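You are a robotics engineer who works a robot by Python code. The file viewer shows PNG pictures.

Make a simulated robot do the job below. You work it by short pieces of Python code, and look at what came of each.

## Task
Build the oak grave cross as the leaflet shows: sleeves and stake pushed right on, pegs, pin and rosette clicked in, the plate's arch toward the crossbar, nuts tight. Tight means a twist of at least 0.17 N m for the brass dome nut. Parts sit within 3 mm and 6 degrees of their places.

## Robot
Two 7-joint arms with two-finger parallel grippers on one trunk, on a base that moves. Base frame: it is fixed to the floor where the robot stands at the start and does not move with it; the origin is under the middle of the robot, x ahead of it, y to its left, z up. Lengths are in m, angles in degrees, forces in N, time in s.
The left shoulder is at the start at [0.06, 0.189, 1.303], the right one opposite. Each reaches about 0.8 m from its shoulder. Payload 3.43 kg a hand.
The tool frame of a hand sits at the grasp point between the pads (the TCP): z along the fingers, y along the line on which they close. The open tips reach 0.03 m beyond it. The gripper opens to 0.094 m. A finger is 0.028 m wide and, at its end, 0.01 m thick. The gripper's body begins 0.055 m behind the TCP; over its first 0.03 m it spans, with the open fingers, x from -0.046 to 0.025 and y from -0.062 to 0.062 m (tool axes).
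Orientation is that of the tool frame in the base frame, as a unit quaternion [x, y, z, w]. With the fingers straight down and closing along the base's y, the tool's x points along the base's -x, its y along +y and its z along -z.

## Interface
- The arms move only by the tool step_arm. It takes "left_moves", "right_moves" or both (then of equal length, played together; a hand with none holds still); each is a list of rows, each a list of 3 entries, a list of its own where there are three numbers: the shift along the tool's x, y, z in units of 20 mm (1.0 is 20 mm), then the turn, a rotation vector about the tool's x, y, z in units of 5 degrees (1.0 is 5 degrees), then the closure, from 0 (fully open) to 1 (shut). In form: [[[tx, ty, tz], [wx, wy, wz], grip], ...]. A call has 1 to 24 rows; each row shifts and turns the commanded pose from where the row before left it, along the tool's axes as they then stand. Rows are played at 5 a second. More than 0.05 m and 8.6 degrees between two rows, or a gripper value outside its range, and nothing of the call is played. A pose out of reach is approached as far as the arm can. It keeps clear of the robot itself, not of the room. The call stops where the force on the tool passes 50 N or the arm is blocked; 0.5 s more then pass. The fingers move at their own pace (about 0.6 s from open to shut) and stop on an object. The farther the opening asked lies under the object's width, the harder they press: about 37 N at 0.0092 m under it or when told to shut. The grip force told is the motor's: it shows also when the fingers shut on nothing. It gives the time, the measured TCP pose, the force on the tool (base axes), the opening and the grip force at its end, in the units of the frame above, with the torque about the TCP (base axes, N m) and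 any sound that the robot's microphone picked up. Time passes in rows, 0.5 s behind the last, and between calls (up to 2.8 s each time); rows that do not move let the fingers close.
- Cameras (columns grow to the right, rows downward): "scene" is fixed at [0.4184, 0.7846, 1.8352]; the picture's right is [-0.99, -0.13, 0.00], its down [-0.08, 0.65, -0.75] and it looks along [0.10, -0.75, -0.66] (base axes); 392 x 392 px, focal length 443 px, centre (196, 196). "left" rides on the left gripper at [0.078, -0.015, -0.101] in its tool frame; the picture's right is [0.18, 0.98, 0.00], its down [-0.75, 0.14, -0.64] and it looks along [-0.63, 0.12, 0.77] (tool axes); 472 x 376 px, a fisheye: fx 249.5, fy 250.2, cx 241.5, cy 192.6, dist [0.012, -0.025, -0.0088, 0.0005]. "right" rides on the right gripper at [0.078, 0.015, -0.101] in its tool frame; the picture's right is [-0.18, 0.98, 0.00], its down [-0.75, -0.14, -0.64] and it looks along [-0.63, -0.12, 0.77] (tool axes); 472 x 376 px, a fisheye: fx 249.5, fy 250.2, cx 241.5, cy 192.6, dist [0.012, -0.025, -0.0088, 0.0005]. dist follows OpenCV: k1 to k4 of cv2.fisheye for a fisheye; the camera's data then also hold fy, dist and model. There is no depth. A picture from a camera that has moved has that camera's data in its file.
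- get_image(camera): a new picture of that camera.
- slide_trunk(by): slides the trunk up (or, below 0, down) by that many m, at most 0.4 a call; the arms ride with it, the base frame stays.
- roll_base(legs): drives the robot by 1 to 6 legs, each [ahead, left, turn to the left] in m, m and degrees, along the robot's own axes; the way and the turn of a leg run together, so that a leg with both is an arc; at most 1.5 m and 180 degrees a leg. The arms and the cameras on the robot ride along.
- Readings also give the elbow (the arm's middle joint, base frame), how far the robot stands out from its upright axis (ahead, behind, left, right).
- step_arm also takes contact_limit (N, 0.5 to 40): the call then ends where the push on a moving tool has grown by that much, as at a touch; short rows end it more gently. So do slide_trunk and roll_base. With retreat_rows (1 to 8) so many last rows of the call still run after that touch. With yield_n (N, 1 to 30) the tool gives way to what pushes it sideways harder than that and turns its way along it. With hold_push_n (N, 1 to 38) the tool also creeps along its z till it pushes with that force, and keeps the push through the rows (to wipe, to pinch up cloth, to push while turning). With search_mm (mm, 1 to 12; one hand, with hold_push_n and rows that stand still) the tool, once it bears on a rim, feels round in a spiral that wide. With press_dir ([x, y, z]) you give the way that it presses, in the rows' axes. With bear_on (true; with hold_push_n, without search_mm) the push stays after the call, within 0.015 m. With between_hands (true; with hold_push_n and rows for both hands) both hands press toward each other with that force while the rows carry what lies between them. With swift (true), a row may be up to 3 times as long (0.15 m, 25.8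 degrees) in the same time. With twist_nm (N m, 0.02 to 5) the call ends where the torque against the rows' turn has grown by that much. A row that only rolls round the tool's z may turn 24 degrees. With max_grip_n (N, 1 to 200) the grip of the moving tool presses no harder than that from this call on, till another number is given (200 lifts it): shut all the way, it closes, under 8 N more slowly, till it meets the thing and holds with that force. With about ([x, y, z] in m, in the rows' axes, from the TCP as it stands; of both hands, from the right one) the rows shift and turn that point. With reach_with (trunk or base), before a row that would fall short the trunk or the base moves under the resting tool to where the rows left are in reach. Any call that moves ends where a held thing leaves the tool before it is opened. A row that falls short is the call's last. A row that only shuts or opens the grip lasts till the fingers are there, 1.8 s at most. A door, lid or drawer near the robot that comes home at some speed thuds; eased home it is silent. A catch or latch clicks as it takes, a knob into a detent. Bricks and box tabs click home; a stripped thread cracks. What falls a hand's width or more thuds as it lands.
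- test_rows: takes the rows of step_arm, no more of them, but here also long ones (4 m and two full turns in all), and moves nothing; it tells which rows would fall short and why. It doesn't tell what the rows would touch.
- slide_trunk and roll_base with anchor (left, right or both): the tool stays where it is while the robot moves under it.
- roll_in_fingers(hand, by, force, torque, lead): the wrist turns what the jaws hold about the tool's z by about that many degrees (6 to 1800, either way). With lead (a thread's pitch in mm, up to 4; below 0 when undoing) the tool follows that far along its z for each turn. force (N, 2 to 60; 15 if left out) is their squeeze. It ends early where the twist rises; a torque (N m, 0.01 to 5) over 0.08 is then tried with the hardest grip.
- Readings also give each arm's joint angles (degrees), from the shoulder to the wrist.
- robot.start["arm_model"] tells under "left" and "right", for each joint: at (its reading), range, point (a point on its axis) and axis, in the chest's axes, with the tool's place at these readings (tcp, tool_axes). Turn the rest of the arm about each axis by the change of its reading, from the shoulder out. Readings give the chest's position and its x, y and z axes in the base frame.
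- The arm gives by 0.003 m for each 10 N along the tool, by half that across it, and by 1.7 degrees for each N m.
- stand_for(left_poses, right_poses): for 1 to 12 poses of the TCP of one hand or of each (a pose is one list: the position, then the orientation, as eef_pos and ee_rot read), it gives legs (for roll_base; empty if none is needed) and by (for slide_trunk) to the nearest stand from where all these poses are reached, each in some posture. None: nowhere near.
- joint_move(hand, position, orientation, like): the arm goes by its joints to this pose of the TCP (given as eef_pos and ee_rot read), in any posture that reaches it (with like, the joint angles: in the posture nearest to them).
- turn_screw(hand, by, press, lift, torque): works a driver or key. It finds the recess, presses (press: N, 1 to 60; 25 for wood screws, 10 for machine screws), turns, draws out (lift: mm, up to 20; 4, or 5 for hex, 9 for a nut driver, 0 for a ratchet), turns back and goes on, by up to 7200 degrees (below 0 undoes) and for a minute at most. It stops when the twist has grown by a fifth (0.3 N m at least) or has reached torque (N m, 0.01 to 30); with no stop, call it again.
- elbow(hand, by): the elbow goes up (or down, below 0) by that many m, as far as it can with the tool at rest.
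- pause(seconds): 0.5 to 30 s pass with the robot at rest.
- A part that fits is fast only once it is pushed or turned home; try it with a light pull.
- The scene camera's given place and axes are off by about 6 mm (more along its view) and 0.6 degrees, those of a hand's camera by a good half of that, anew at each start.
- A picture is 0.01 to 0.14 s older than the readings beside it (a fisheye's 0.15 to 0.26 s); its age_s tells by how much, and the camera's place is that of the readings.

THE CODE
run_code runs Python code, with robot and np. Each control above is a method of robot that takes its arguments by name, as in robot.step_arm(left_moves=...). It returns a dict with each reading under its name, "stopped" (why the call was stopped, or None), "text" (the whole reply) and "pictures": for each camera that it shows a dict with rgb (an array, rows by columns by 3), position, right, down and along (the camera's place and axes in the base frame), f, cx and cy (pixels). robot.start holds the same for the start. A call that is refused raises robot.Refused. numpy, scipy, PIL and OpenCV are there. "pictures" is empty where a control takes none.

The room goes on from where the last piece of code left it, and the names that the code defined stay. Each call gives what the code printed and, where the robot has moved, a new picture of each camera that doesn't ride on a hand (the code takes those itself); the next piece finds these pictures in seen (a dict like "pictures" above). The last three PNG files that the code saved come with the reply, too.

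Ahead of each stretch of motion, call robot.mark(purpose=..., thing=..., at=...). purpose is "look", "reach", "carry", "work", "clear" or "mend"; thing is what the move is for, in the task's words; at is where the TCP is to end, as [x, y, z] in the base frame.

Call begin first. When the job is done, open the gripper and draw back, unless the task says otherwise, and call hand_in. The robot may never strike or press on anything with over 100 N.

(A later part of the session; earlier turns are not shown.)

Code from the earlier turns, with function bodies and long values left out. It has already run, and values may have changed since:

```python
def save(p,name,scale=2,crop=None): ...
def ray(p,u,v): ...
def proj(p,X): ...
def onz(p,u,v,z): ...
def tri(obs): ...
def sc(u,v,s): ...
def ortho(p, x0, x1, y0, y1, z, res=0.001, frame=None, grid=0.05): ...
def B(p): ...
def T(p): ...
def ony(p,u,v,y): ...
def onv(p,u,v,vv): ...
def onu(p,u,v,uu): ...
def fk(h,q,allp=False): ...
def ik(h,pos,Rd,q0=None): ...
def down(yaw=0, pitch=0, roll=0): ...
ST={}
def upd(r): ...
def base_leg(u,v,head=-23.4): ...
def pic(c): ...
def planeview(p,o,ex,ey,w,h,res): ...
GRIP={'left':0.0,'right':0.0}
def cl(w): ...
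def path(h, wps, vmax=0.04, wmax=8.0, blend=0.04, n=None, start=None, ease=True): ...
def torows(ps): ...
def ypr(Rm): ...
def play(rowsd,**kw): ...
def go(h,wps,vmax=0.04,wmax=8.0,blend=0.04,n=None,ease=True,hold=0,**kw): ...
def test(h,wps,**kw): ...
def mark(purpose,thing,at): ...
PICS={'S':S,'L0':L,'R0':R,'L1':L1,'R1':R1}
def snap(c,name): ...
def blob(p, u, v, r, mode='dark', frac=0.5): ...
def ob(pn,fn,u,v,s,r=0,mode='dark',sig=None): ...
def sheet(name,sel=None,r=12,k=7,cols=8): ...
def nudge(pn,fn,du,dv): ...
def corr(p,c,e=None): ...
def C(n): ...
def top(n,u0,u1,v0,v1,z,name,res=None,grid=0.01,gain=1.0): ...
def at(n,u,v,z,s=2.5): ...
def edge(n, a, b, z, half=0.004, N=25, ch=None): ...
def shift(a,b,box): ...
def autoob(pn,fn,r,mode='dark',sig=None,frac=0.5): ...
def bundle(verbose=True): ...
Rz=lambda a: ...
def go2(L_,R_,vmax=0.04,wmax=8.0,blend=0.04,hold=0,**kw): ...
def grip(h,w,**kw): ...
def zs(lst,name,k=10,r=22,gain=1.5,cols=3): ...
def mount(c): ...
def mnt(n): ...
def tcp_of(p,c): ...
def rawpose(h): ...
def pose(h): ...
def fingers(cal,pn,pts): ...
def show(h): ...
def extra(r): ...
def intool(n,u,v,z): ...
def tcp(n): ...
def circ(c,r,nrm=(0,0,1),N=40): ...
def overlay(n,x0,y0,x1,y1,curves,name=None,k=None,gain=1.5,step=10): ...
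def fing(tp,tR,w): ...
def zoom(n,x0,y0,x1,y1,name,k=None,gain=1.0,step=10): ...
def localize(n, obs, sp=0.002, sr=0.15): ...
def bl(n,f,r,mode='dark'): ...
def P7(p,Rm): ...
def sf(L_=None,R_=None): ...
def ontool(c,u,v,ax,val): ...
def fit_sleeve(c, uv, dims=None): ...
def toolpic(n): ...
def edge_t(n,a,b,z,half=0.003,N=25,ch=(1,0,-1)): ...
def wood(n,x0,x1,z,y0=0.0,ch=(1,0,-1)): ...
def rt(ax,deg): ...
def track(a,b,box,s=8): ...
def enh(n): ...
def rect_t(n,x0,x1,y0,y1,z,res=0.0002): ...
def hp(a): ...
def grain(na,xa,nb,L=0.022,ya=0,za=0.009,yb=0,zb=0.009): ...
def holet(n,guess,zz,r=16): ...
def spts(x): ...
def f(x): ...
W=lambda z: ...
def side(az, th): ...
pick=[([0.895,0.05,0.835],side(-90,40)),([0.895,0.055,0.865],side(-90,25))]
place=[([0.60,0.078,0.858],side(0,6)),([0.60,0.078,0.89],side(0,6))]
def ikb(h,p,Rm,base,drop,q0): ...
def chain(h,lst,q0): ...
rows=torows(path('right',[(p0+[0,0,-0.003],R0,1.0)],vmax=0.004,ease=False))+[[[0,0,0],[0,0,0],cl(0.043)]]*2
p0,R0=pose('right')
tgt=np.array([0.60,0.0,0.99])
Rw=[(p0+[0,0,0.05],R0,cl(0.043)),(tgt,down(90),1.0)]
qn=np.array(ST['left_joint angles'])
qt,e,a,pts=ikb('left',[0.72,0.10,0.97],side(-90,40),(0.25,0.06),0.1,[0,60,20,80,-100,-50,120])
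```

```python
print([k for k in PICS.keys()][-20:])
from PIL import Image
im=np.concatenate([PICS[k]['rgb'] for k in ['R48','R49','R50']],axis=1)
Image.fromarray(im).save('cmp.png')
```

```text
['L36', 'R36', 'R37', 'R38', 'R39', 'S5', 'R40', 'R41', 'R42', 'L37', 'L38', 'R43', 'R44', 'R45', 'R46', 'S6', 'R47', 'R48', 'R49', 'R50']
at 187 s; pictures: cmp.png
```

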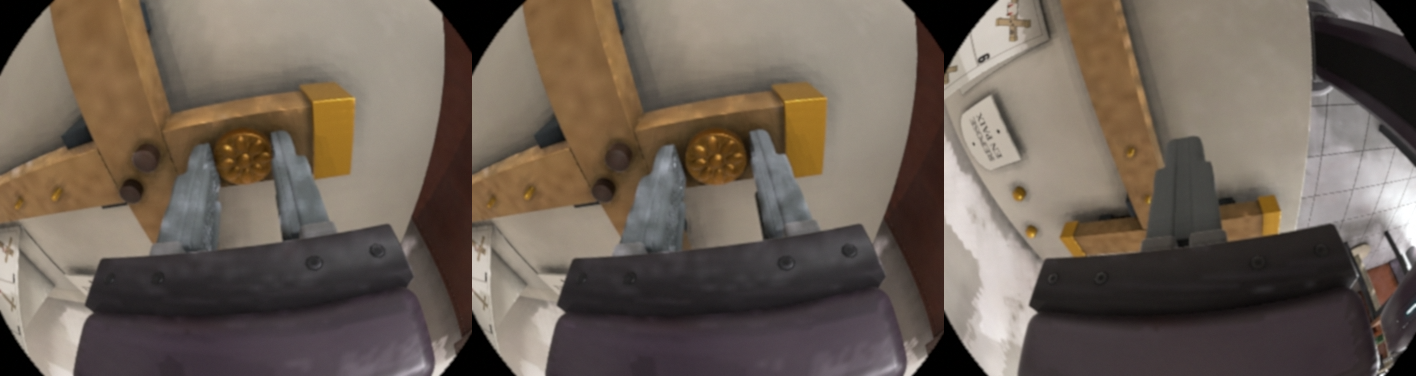

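```python
ims=[zoom(k,110,80,370,220,None,k=5,gain=1.5) for k in ['R47','R48','R49']]
Image.fromarray(np.concatenate(ims,axis=0)).save('cmp.png')
for k in ['R45','R46','R47','R48','R49']: print(k,np.round(PICS[k]['tcp'][0],4),PICS[k]['w'])
for nm,box in dict(ros=(222,135,268,180),peg1=(128,140,164,175),peg2=(118,178,146,204),slv=(310,84,360,130),stud=(45,180,70,205)).items():
    print(nm,track('R47','R48',box),track('R48','R49',box),track('R47','R49',box))
snap('left','L39'); save(PICS['L39'],'l.png',2.5)
snap('scene','S7'); save(PICS['S7'],'s.png',3)
```

```text
R45 [0.6695 0.2719 0.9372] 0.0345
R46 [0.6709 0.2716 0.8867] 0.0345
R47 [0.6717 0.271  0.8859] 0.0345
R48 [0.6716 0.2711 0.8861] 0.0345
R49 [0.6716 0.2714 0.8865] 0.0428
ros (0.0, 0.0, 0.975) (0.5, 0.5, 0.926) (0.5, 0.5, 0.91)
peg1 (0.0, 0.0, 0.994) (0.25, -0.75, 0.924) (0.25, -0.75, 0.922)
peg2 (0.0, -0.25, 0.992) (0.25, -1.0, 0.986) (0.25, -1.0, 0.994)
slv (0.0, 0.0, 0.997) (0.0, -0.25, 0.988) (0.0, -0.25, 0.988)
stud (0.25, -0.25, 0.993) (0.5, -1.25, 0.992) (0.75, -1.25, 0.99)
at 187 s; pictures: l.png, s.png
```

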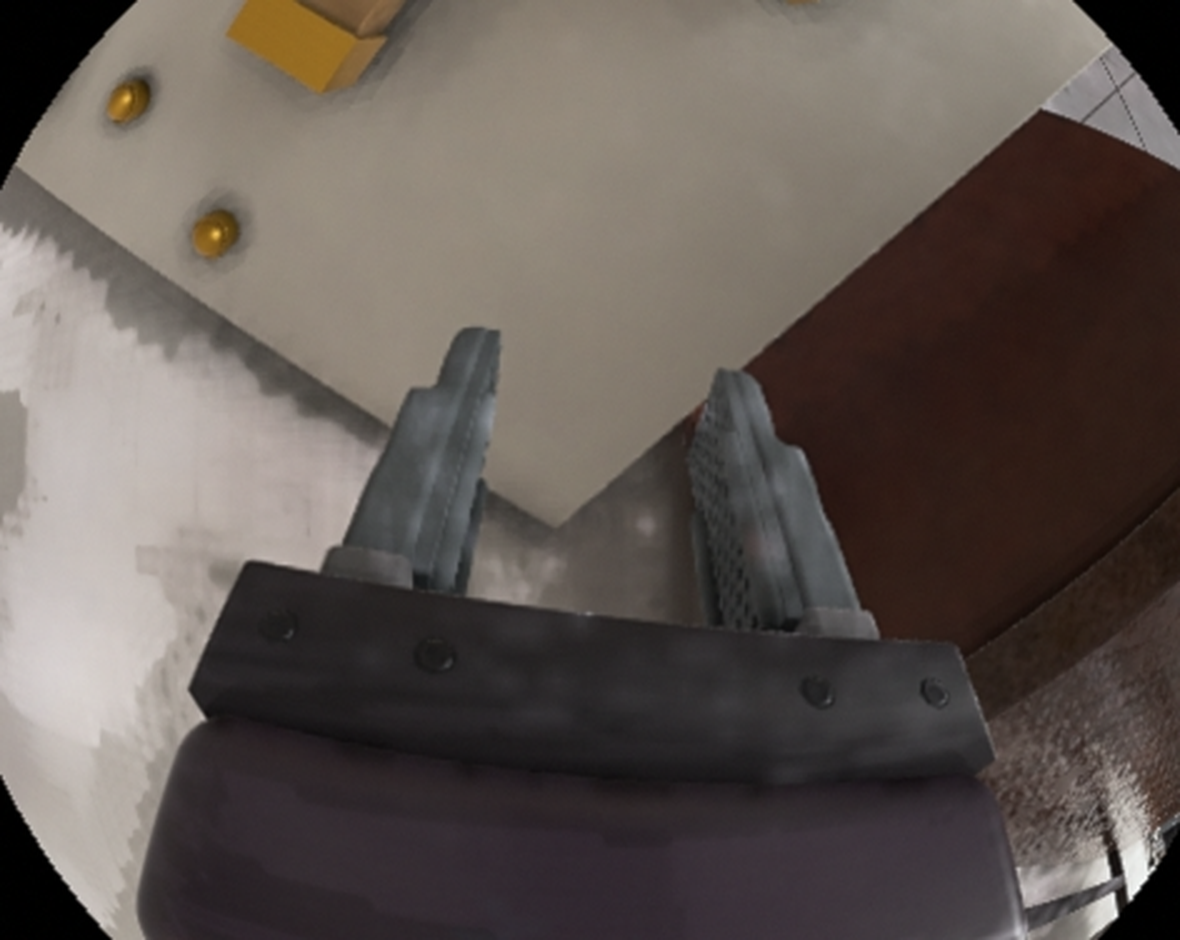

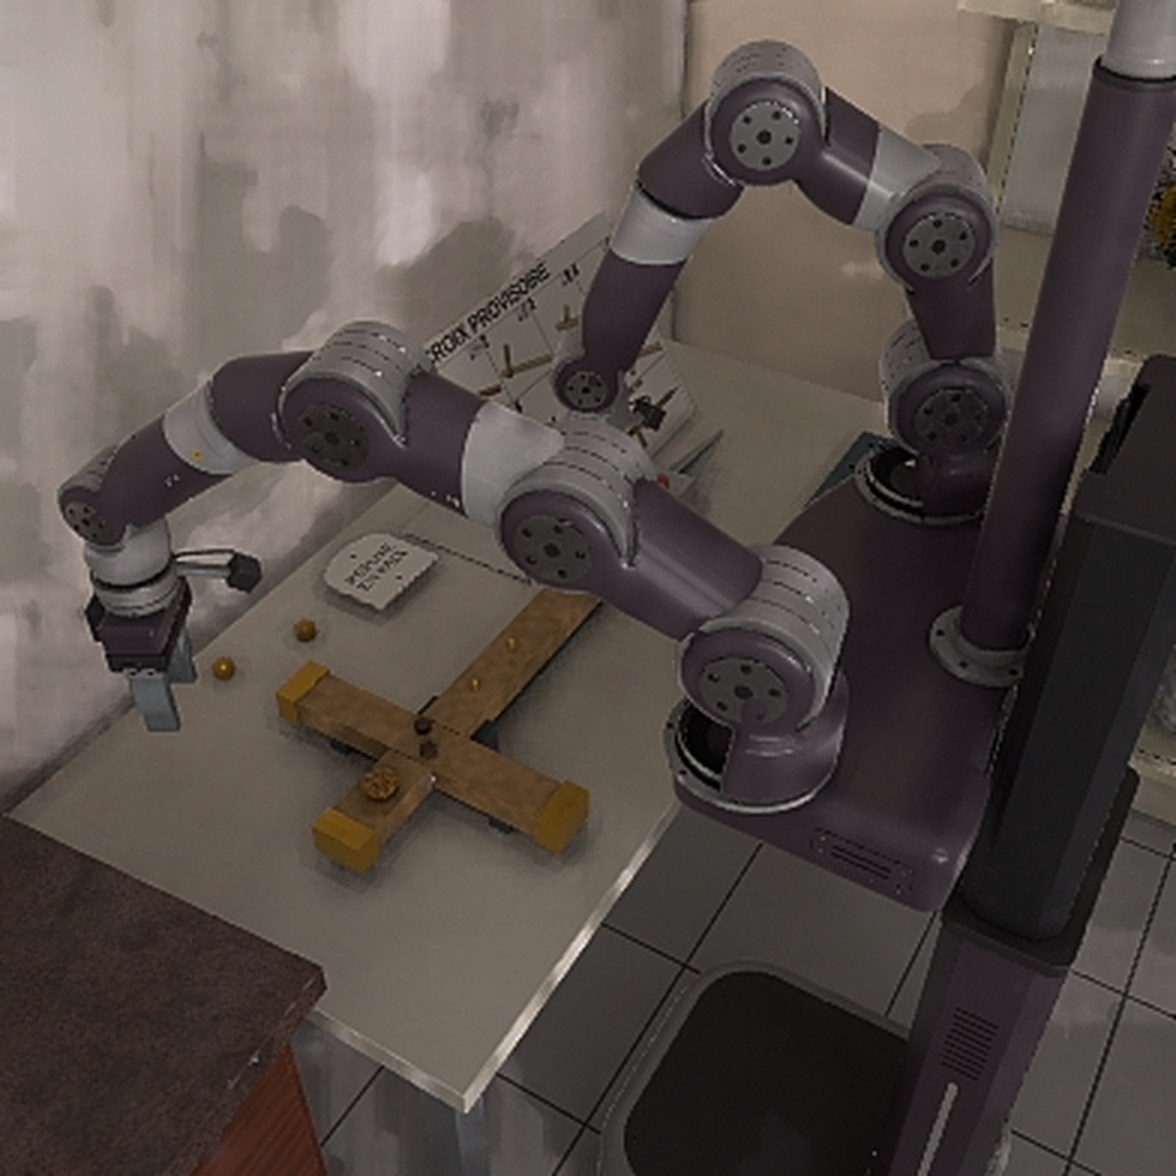

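View cmp.png

```text
The path cmp.png is not an absolute path, it should start with `/`. Maybe you meant /cmp.png?
```

```python
ims=[zoom(k,110,90,370,210,None,k=5,gain=1.5) for k in ['R48','R49']]
Image.fromarray(np.concatenate(ims,axis=0)).save('cmp2.png')
ims=[zoom(k,195,110,295,200,None,k=7,gain=1.6) for k in ['R46','R47','R48','R49']]
Image.fromarray(np.concatenate([np.concatenate(ims[:2],axis=1),np.concatenate(ims[2:],axis=1)],axis=0)).save('cmp3.png')
print(ST.keys())
```

```text
dict_keys(['stopped', 'text', 'time', 'left_eef_pos', 'left_ee_rot', 'left_wrist_force', 'left_ft_torque', 'left_grip_width', 'left_grip_force', 'left_joint angles', 'left_elbow', 'right_eef_pos', 'right_ee_rot', 'right_wrist_force', 'right_ft_torque', 'right_grip_width', 'right_grip_force', 'right_joint angles', 'right_elbow', 'trunk travel left (down, up)', 'robot x, y, heading', 'stands out', 'chest position', 'chest axes', 'arm_model', "left joints allow a turn about the tool's z of", 'left_mean force', 'right_mean force', "right joints allow a turn about the tool's z of", 'stopped in row 11 (right hand)', 'heard', 'stopped in row 14 (left hand)', 'stopped in row 4 (right hand)', 'stopped in row 22 (right hand)', 'stopped in row 14 (right hand)'])
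at 187 s; pictures: cmp2.png, cmp3.png
```

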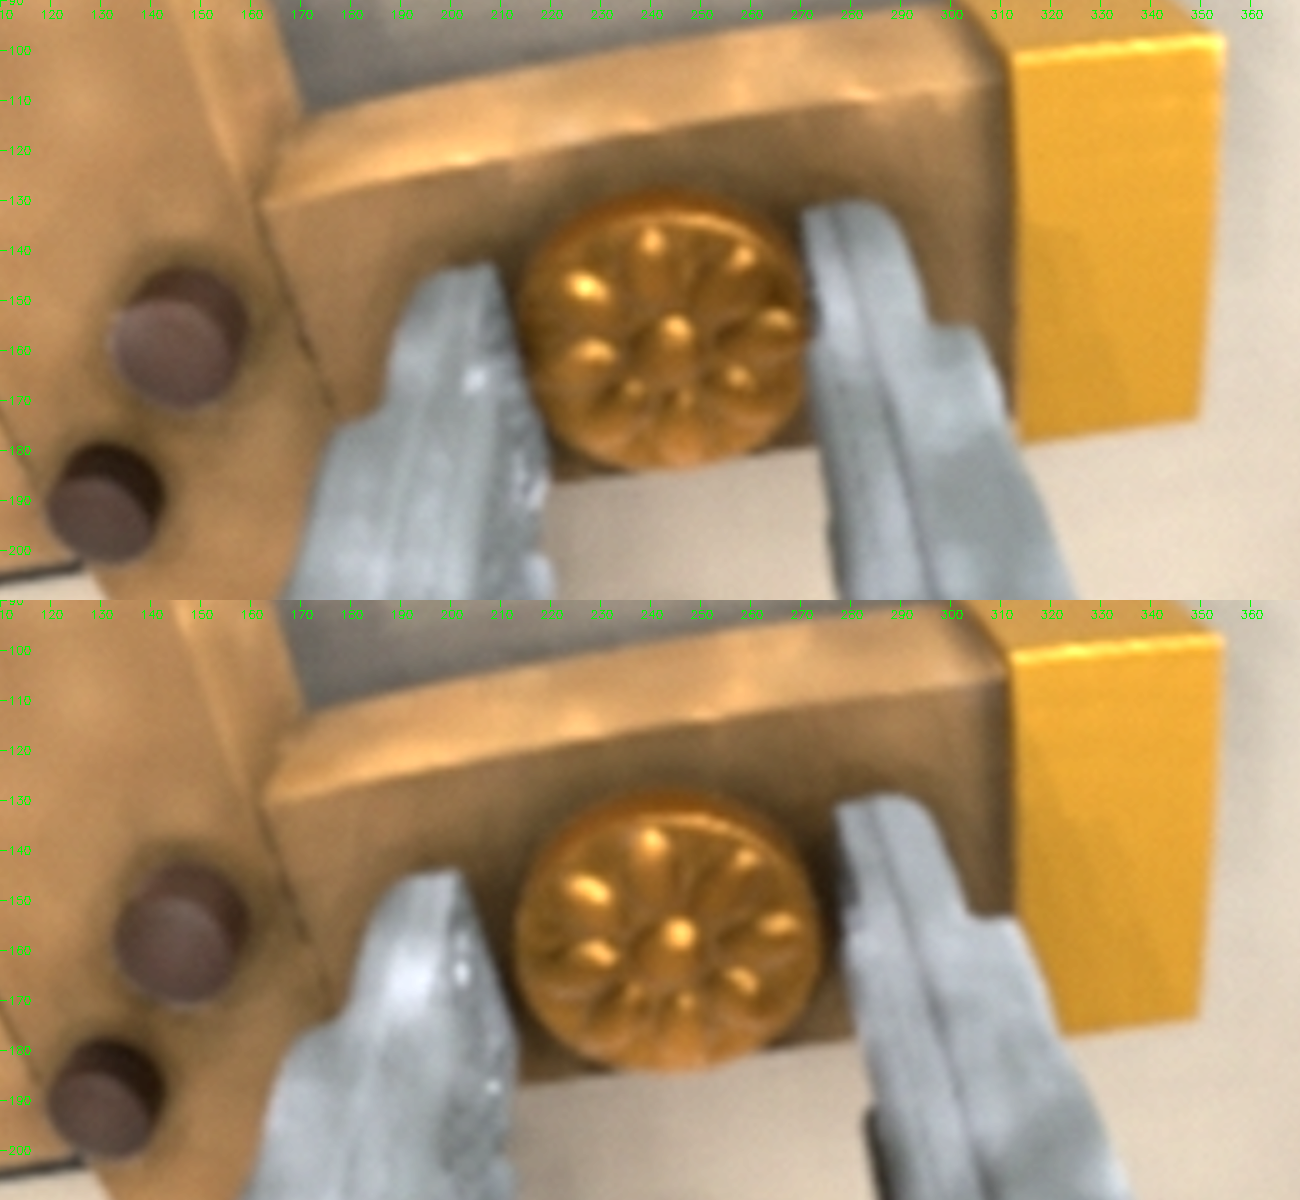

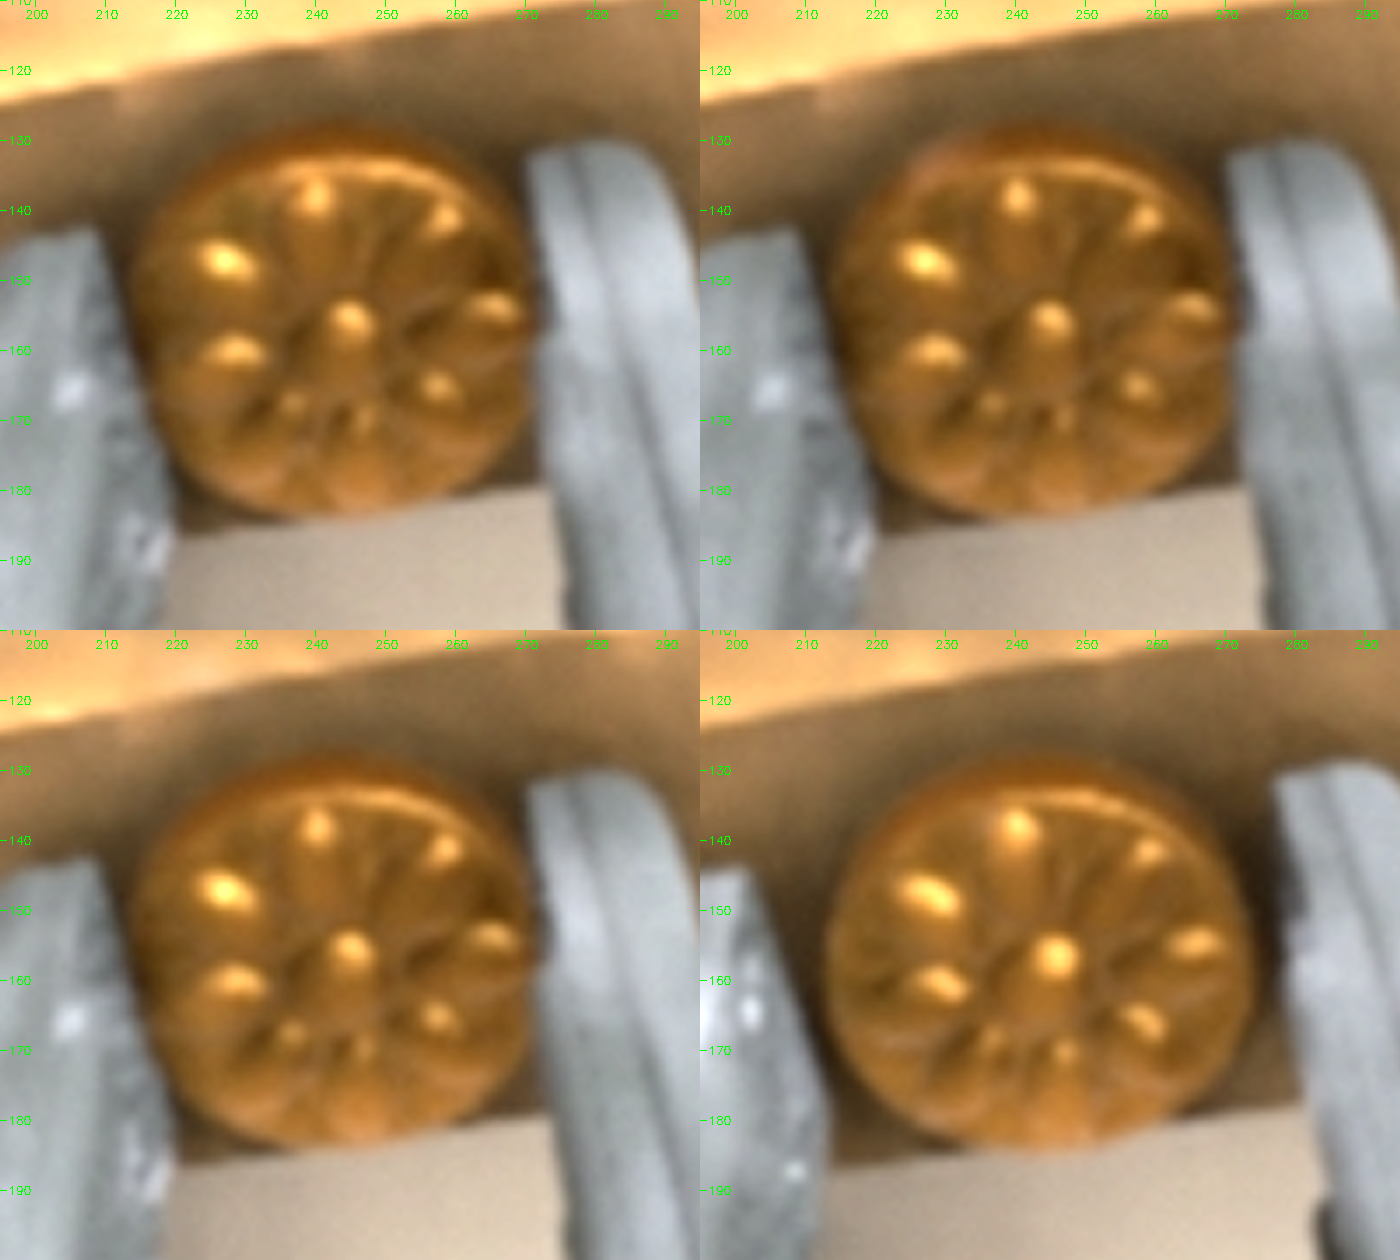

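```python
mark('mend','rosette',[0.6716,0.274,0.886])
r=go('left',[([0.70,0.288,0.955],down(6),cl(0.046)),([0.6716,0.274,0.908],down(0),cl(0.046))],vmax=0.035,hold=2)
snap('left','L40')
overlay('L40',130,60,360,230,[circ([0.6716,0.274,0.8584],0.018),circ([0.6716,0.274,0.8514],0.018)],'l.png')
```

```text
left T [0.6719 0.2732 0.9081] raw [0.6723 0.2721 0.9084] yaw,z -0.2 [ 0.0027  0.0019 -1.    ] F [ 0.3 -1.4  0.4] M [ 0.01 -0.02 -0.01] w 0.0463 gf 0.1 q [4.1, 39.7, 21.0, 104.8, -0.2, 14.4, -4.1]
at 189 s; pictures: scene, l.png
```

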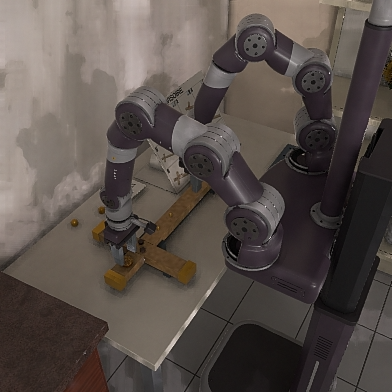

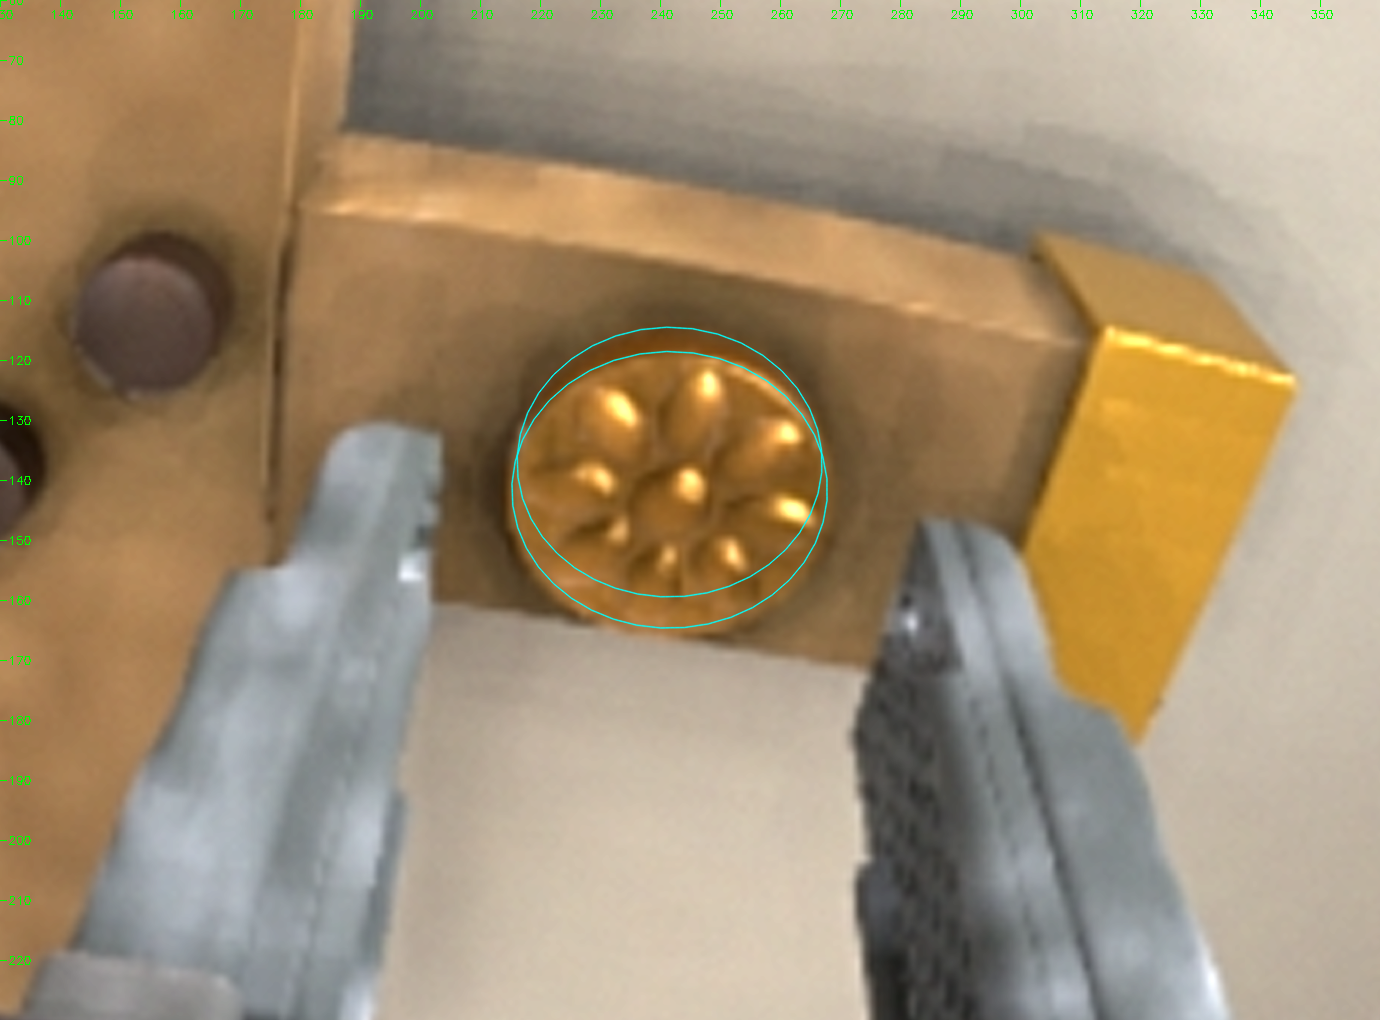

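```python
r=go('left',[([0.672,0.2736,0.8866],down(0),cl(0.043))],vmax=0.012,hold=2,contact_limit=6)
snap('left','L41')
overlay('L41',130,80,360,240,[circ([0.672,0.2736,0.8584],0.018),circ([0.672,0.2736,0.8514],0.018)],'l.png')
```

```text
left T [0.6722 0.2729 0.8867] raw [0.6714 0.2715 0.8867] yaw,z 0.28 [-0.0029  0.0005 -1.    ] F [0.  0.9 0. ] M [0.04 0.02 0.  ] w 0.0433 gf 0.0 q [4.1, 43.0, 21.9, 102.7, 0.1, 12.4, -3.9]
at 191 s; pictures: scene, l.png
```

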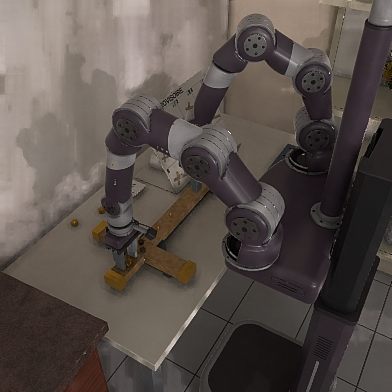

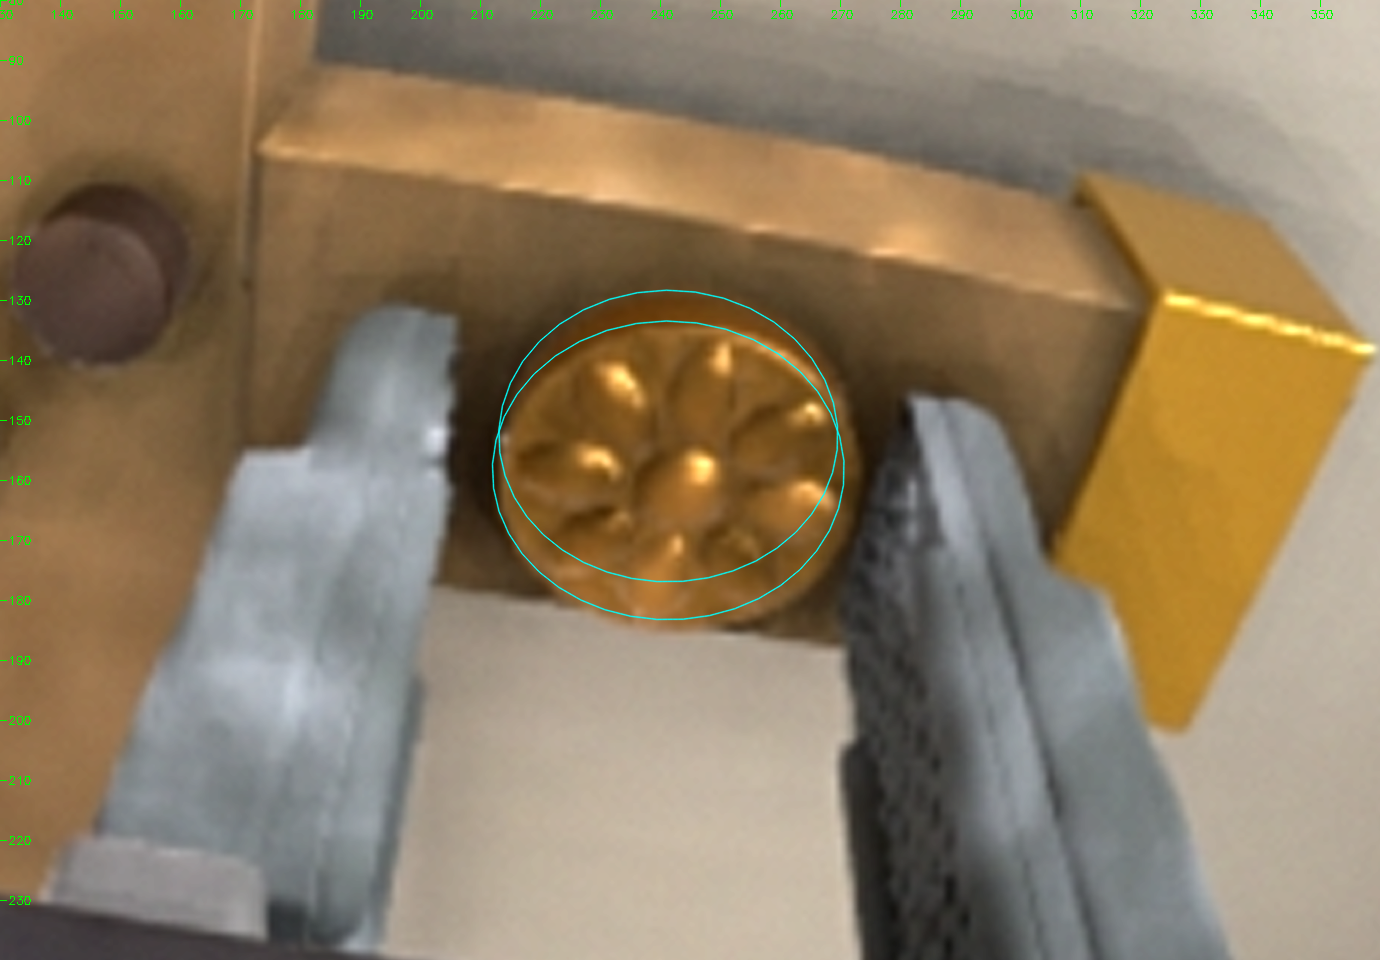

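```python
p,R=pose('left')
r=go('left',[(p+[0,0.0012,-0.0008],R,None)],vmax=0.01)
r=grip('left',None)
snap('left','L42')
p0,R=pose('left')
r=go('left',[(p0+[0,0,0.002],R,None)],vmax=0.001,ease=False,hold=3)
print('mean',np.round(T(ST['left_mean force']),2))
snap('left','L43')
for nm,box in dict(ros=(222,135,262,178),peg1=(128,112,166,145),slv=(310,105,360,150)).items():
    print(nm,track('L42','L43',box))
Image.fromarray(np.concatenate([zoom(k,130,90,360,210,None,k=5,gain=1.5) for k in ['L42','L43']],axis=0)).save('l.png')
```

```text
left T [0.672  0.2745 0.8854] raw [0.6713 0.2726 0.8867] yaw,z 0.28 [-0.0029 -0.0001 -1.    ] F [ 0.8  0.8 -0.4] M [ 0.    0.04 -0.03] w 0.0433 gf 0.1 q [4.4, 43.1, 22.0, 102.6, 0.1, 12.3, -4.2]
left T [0.6719 0.2744 0.8855] raw [0.6713 0.2725 0.8868] yaw,z 0.28 [-0.0043 -0.0007 -1.    ] F [-0.1 -0.5  0.4] M [ 0.01 -0.01  0.01] w 0.0347 gf 37.2 q [4.4, 43.2, 22.0, 102.6, 0.3, 12.5, -4.3]
left T [0.6719 0.2741 0.8875] raw [0.6716 0.2728 0.8871] yaw,z 0.35 [-0.0037 -0.0017 -1.    ] F [-0.7 -0.5  0. ] M [-0.01  0.03 -0.01] w 0.0347 gf 37.0 q [4.3, 42.9, 21.9, 102.7, 0.2, 12.7, -4.3]
mean [-0.01  0.52 -0.31]
ros (0.0, 0.0, 0.997)
peg1 (1.25, -1.5, 0.946)
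slv (-0.5, -1.25, 0.994)
at 194 s; pictures: scene, l.png
```

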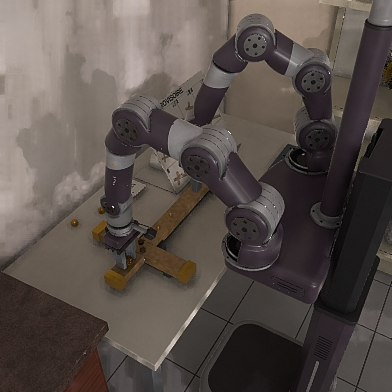

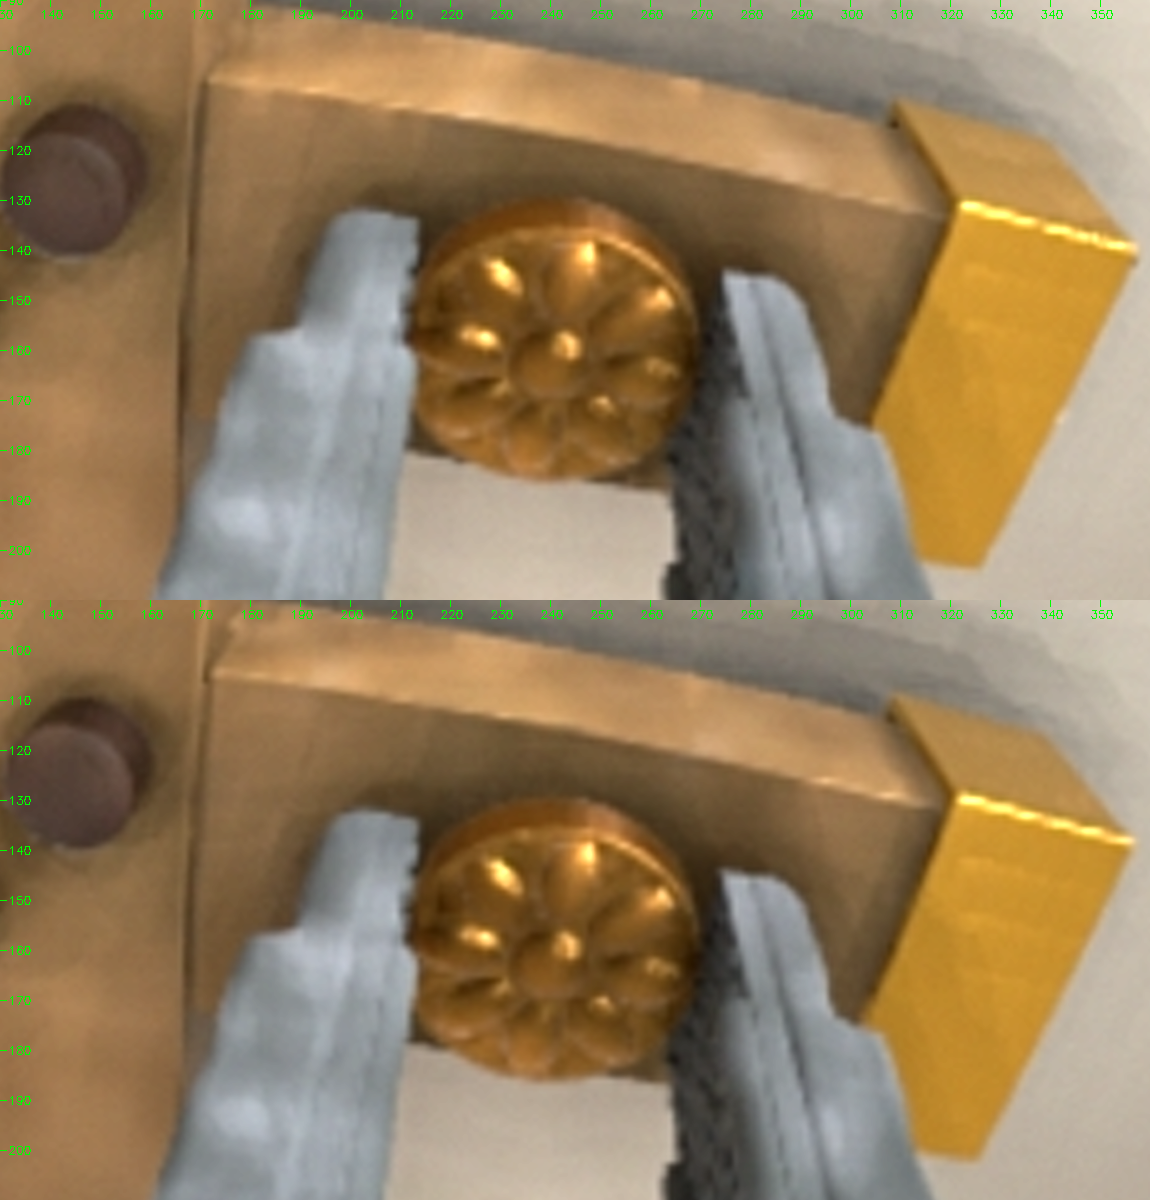

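```python
im=np.concatenate([np.concatenate([PICS[k]['rgb'] for k in ks],axis=1) for ks in (['R43','R44','R45'],['L37','L38','R42'])],axis=0)
Image.fromarray(im).save('cmp.png')
for k in ['R42','R43','R44','R45','L37','L38']: print(k,np.round(PICS[k]['tcp'][0],4),PICS[k]['w'])
```

```text
R42 [ 0.6681 -0.285   0.8887] 0.0162
R43 [ 0.4972 -0.5562  0.8852] 0.0536
R44 [ 0.4967 -0.5571  0.8515] 0.0345
R45 [0.6695 0.2719 0.9372] 0.0345
L37 [0.6703 0.33   0.8626] 0.0665
L38 [0.8294 0.3562 0.991 ] 0.0505
at 194 s; pictures: cmp.png
```

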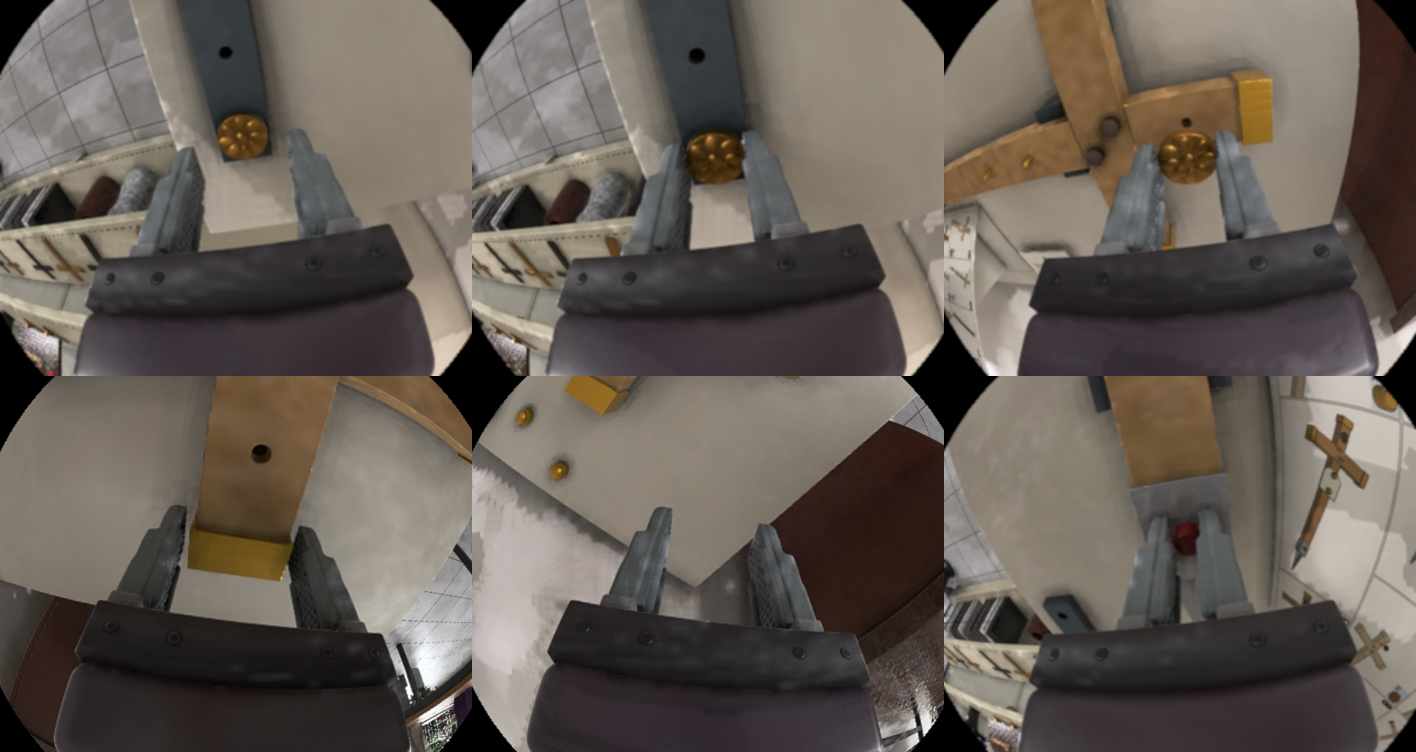

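```python
mark('mend','rosette',[0.672,0.274,0.8845])
p,R=pose('left')
r=go('left',[(p+[0,0,0.019],R,None)],vmax=0.008)
r=go('left',[(p+[0,0,-0.001],R,None)],vmax=0.005,contact_limit=8)
if not r['stopped']:
    p1,R=pose('left')
    r=go('left',[(p1+[0,0,-0.014],R,None)],vmax=0.002,ease=False,contact_limit=20)
print(r['text'][-400:])
snap('left','L44')
for nm,box in dict(ros=(222,135,262,178),peg1=(128,112,166,145),slv=(310,105,360,150)).items():
    print(nm,track('L42','L44',box))
Image.fromarray(np.concatenate([zoom(k,130,90,360,210,None,k=5,gain=1.5) for k in ['L42','L44']],axis=0)).save('l.png')
```

```text
left T [0.6718 0.2745 0.9068] raw [0.6719 0.2739 0.9076] yaw,z 0.3 [-0.0028 -0.0006 -1.    ] F [-0.1  0.5 -0.1] M [ 0.01 -0.04  0.01] w 0.0347 gf 36.9 q [4.4, 39.9, 21.2, 104.4, 0.3, 14.7, -4.3]
left T [0.6715 0.2732 0.8867] raw [0.6721 0.2729 0.8883] yaw,z 0.34 [-0.0043 -0.0013 -1.    ] F [-0.1 -0.1 -1.3] M [0. 0. 0.] w 0.0347 gf 37.1 q [4.3, 42.9, 22.1, 102.5, 0.3, 12.7, -4.3]
>> stopped in row 6 (left hand): the force on the tool changed by as much as was asked; the commanded pose now lies on the row's line, as far along as the tool got | heard: snap / stopped in row 6 (left hand): the force on the tool changed by as much as was asked; the commanded pose now lies on the row's line, as far along as the tool got
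left T [0.6716 0.2735 0.8851] raw [0.6715 0.2746 0.8845] yaw,z 0.27 [-0.0072 -0.0012 -1.    ] F [-1.4 -1.1  0.4] M [ 0.03  0.11 -0.01] w 0.0347 gf 37.2 q [4.4, 43.3, 22.2, 102.1, -0.1, 12.8, -4.0]
, 0.22]
robot x, y, heading: [0.2543, -0.0485, -23.2]
stands out: [0.465, 0.26, 0.265, 0.276]
chest position: [0.2561, -0.0486, 1.1977]
chest axes: [[0.9176, -0.3975, -0.0011], [0.3975, 0.9176, -0.0003], [0.0011, -0.0002, 1.0]]
heard: snap
stopped in row 6 (left hand): the force on the tool changed by as much as was asked; the commanded pose now lies on the row's line, as far along as the tool got
ros (0.0, 0.0, 0.902)
peg1 (-1.0, 1.0, 0.959)
slv (0.5, 0.75, 0.971)
at 198 s; pictures: scene, l.png
```

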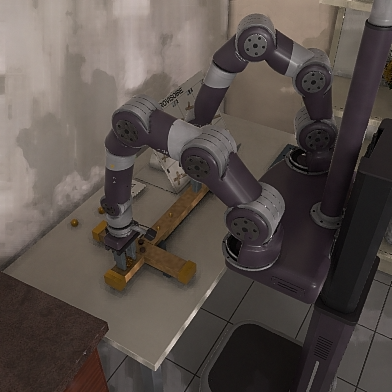

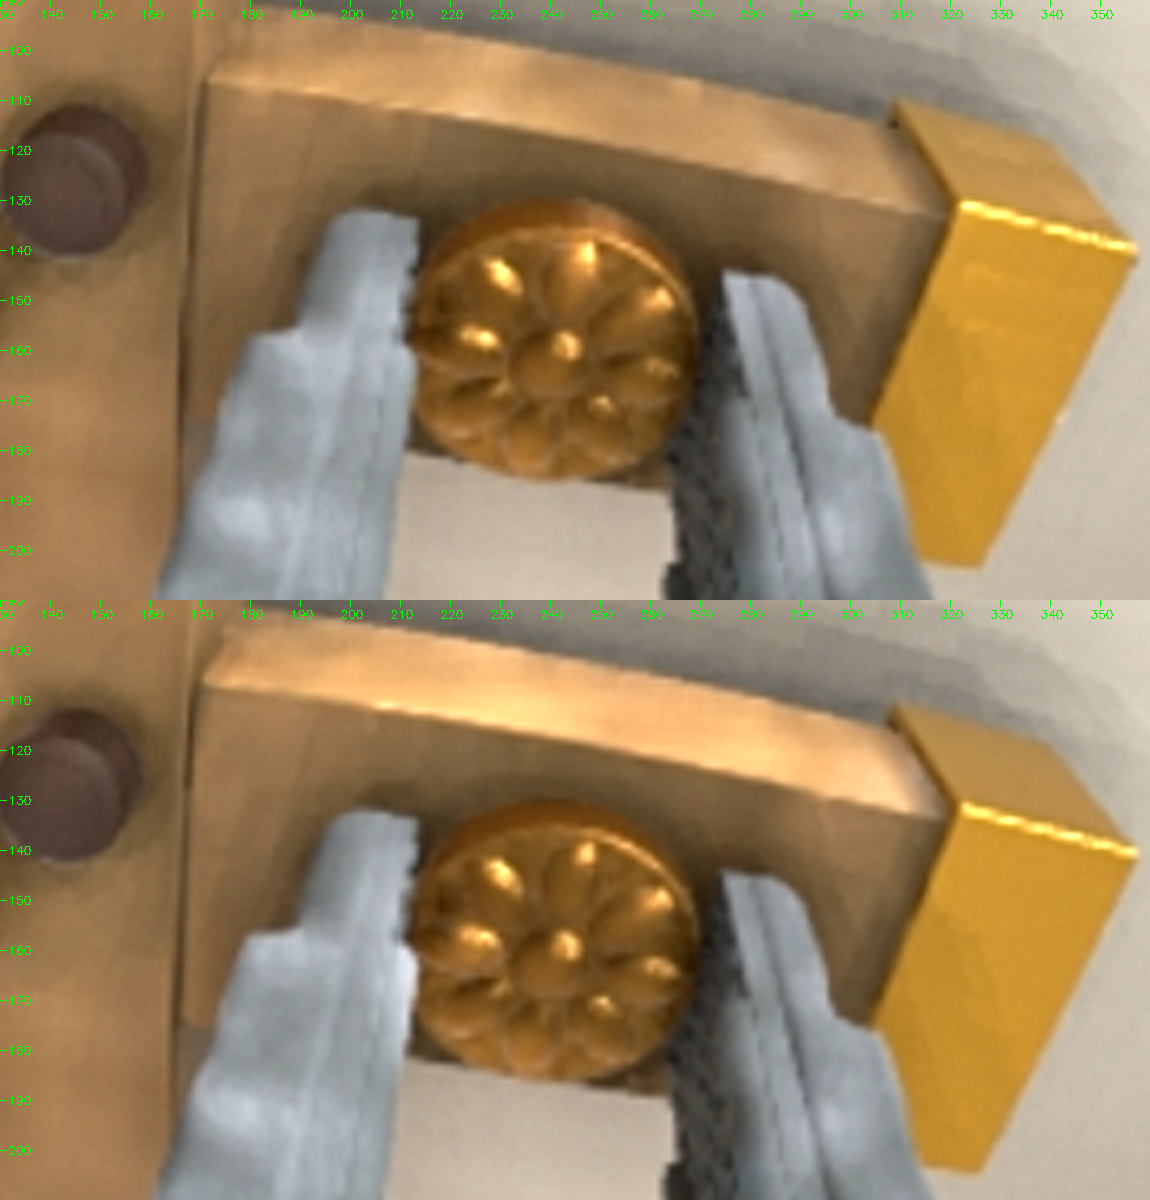

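```python
mark('work','rosette',[0.672,0.274,0.886])
def rel(h,d,n=1,hold=2,g=None,**kw):
    p,R=pose(h); g=GRIP[h] if g is None else g
    rows=[[(R.T@np.array(d,float)/0.02/n).tolist(),[0,0,0],g] for _ in range(n)]+[[[0,0,0],[0,0,0],g] for _ in range(hold)]
    r=play({h:rows},**kw); print('   mean F',np.round(T(ST[h+'_mean force']),2)); return r
r=rel('left',[0,0,0.0018],n=2,hold=3)
snap('left','L45')
for nm,box in dict(ros=(222,135,262,178),peg1=(128,112,166,145),slv=(310,105,360,150)).items():
    print(nm,track('L44','L45',box))
```

```text
left T [0.6716 0.2735 0.8852] raw [0.6715 0.2746 0.8845] yaw,z 0.29 [-0.0066 -0.0007 -1.    ] F [-0.6  2.  -1.8] M [0.07 0.03 0.  ] w 0.0347 gf 37.1 q [4.2, 43.2, 22.3, 102.2, -0.4, 12.7, -3.6]
   mean F [-1.47  2.58 -2.77]
ros (0.0, 0.0, 0.993)
peg1 (0.0, 0.0, 0.991)
slv (0.0, 0.0, 0.998)
at 199 s; pictures: scene
```

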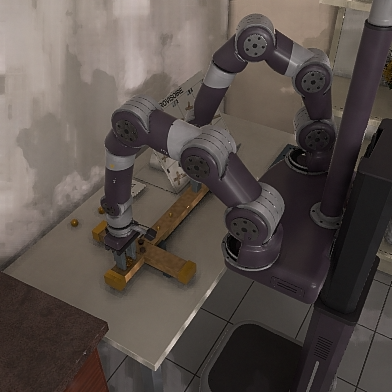

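```python
r=rel('left',[-0.0002,0.0004,-0.002],n=1,hold=2)
mark('clear','rosette',[0.672,0.274,0.885])
r=grip('left',0.046)
print([l for l in r['text'].split('\n') if 'heard' in l])
snap('left','L46')
for nm,box in dict(ros=(222,135,262,178),peg1=(128,112,166,145),slv=(310,105,360,150)).items():
    print(nm,track('L45','L46',box))
Image.fromarray(np.concatenate([zoom(k,130,90,360,210,None,k=5,gain=1.5) for k in ['L45','L46']],axis=0)).save('l.png')
```

```text
left T [0.6716 0.2735 0.8851] raw [0.6715 0.2746 0.8845] yaw,z 0.27 [-0.0057 -0.0009 -1.    ] F [-1.4 -0.3  2.7] M [0.06 0.06 0.02] w 0.0347 gf 36.8 q [4.4, 43.3, 22.3, 102.1, -0.2, 12.6, -3.9]
   mean F [-0.16  0.75  1.64]
left T [0.6721 0.2743 0.884 ] raw [0.6718 0.2735 0.8834] yaw,z 0.27 [-0.0068  0.0001 -1.    ] F [0.2 1.  0.4] M [-0.01  0.01 -0.01] w 0.0455 gf 0.0 q [4.3, 43.4, 22.3, 102.0, -0.2, 12.6, -3.9]
[]
ros (0.0, 0.5, 0.916)
peg1 (0.0, 0.75, 0.945)
slv (0.25, 0.5, 0.98)
at 200 s; pictures: scene, l.png
```

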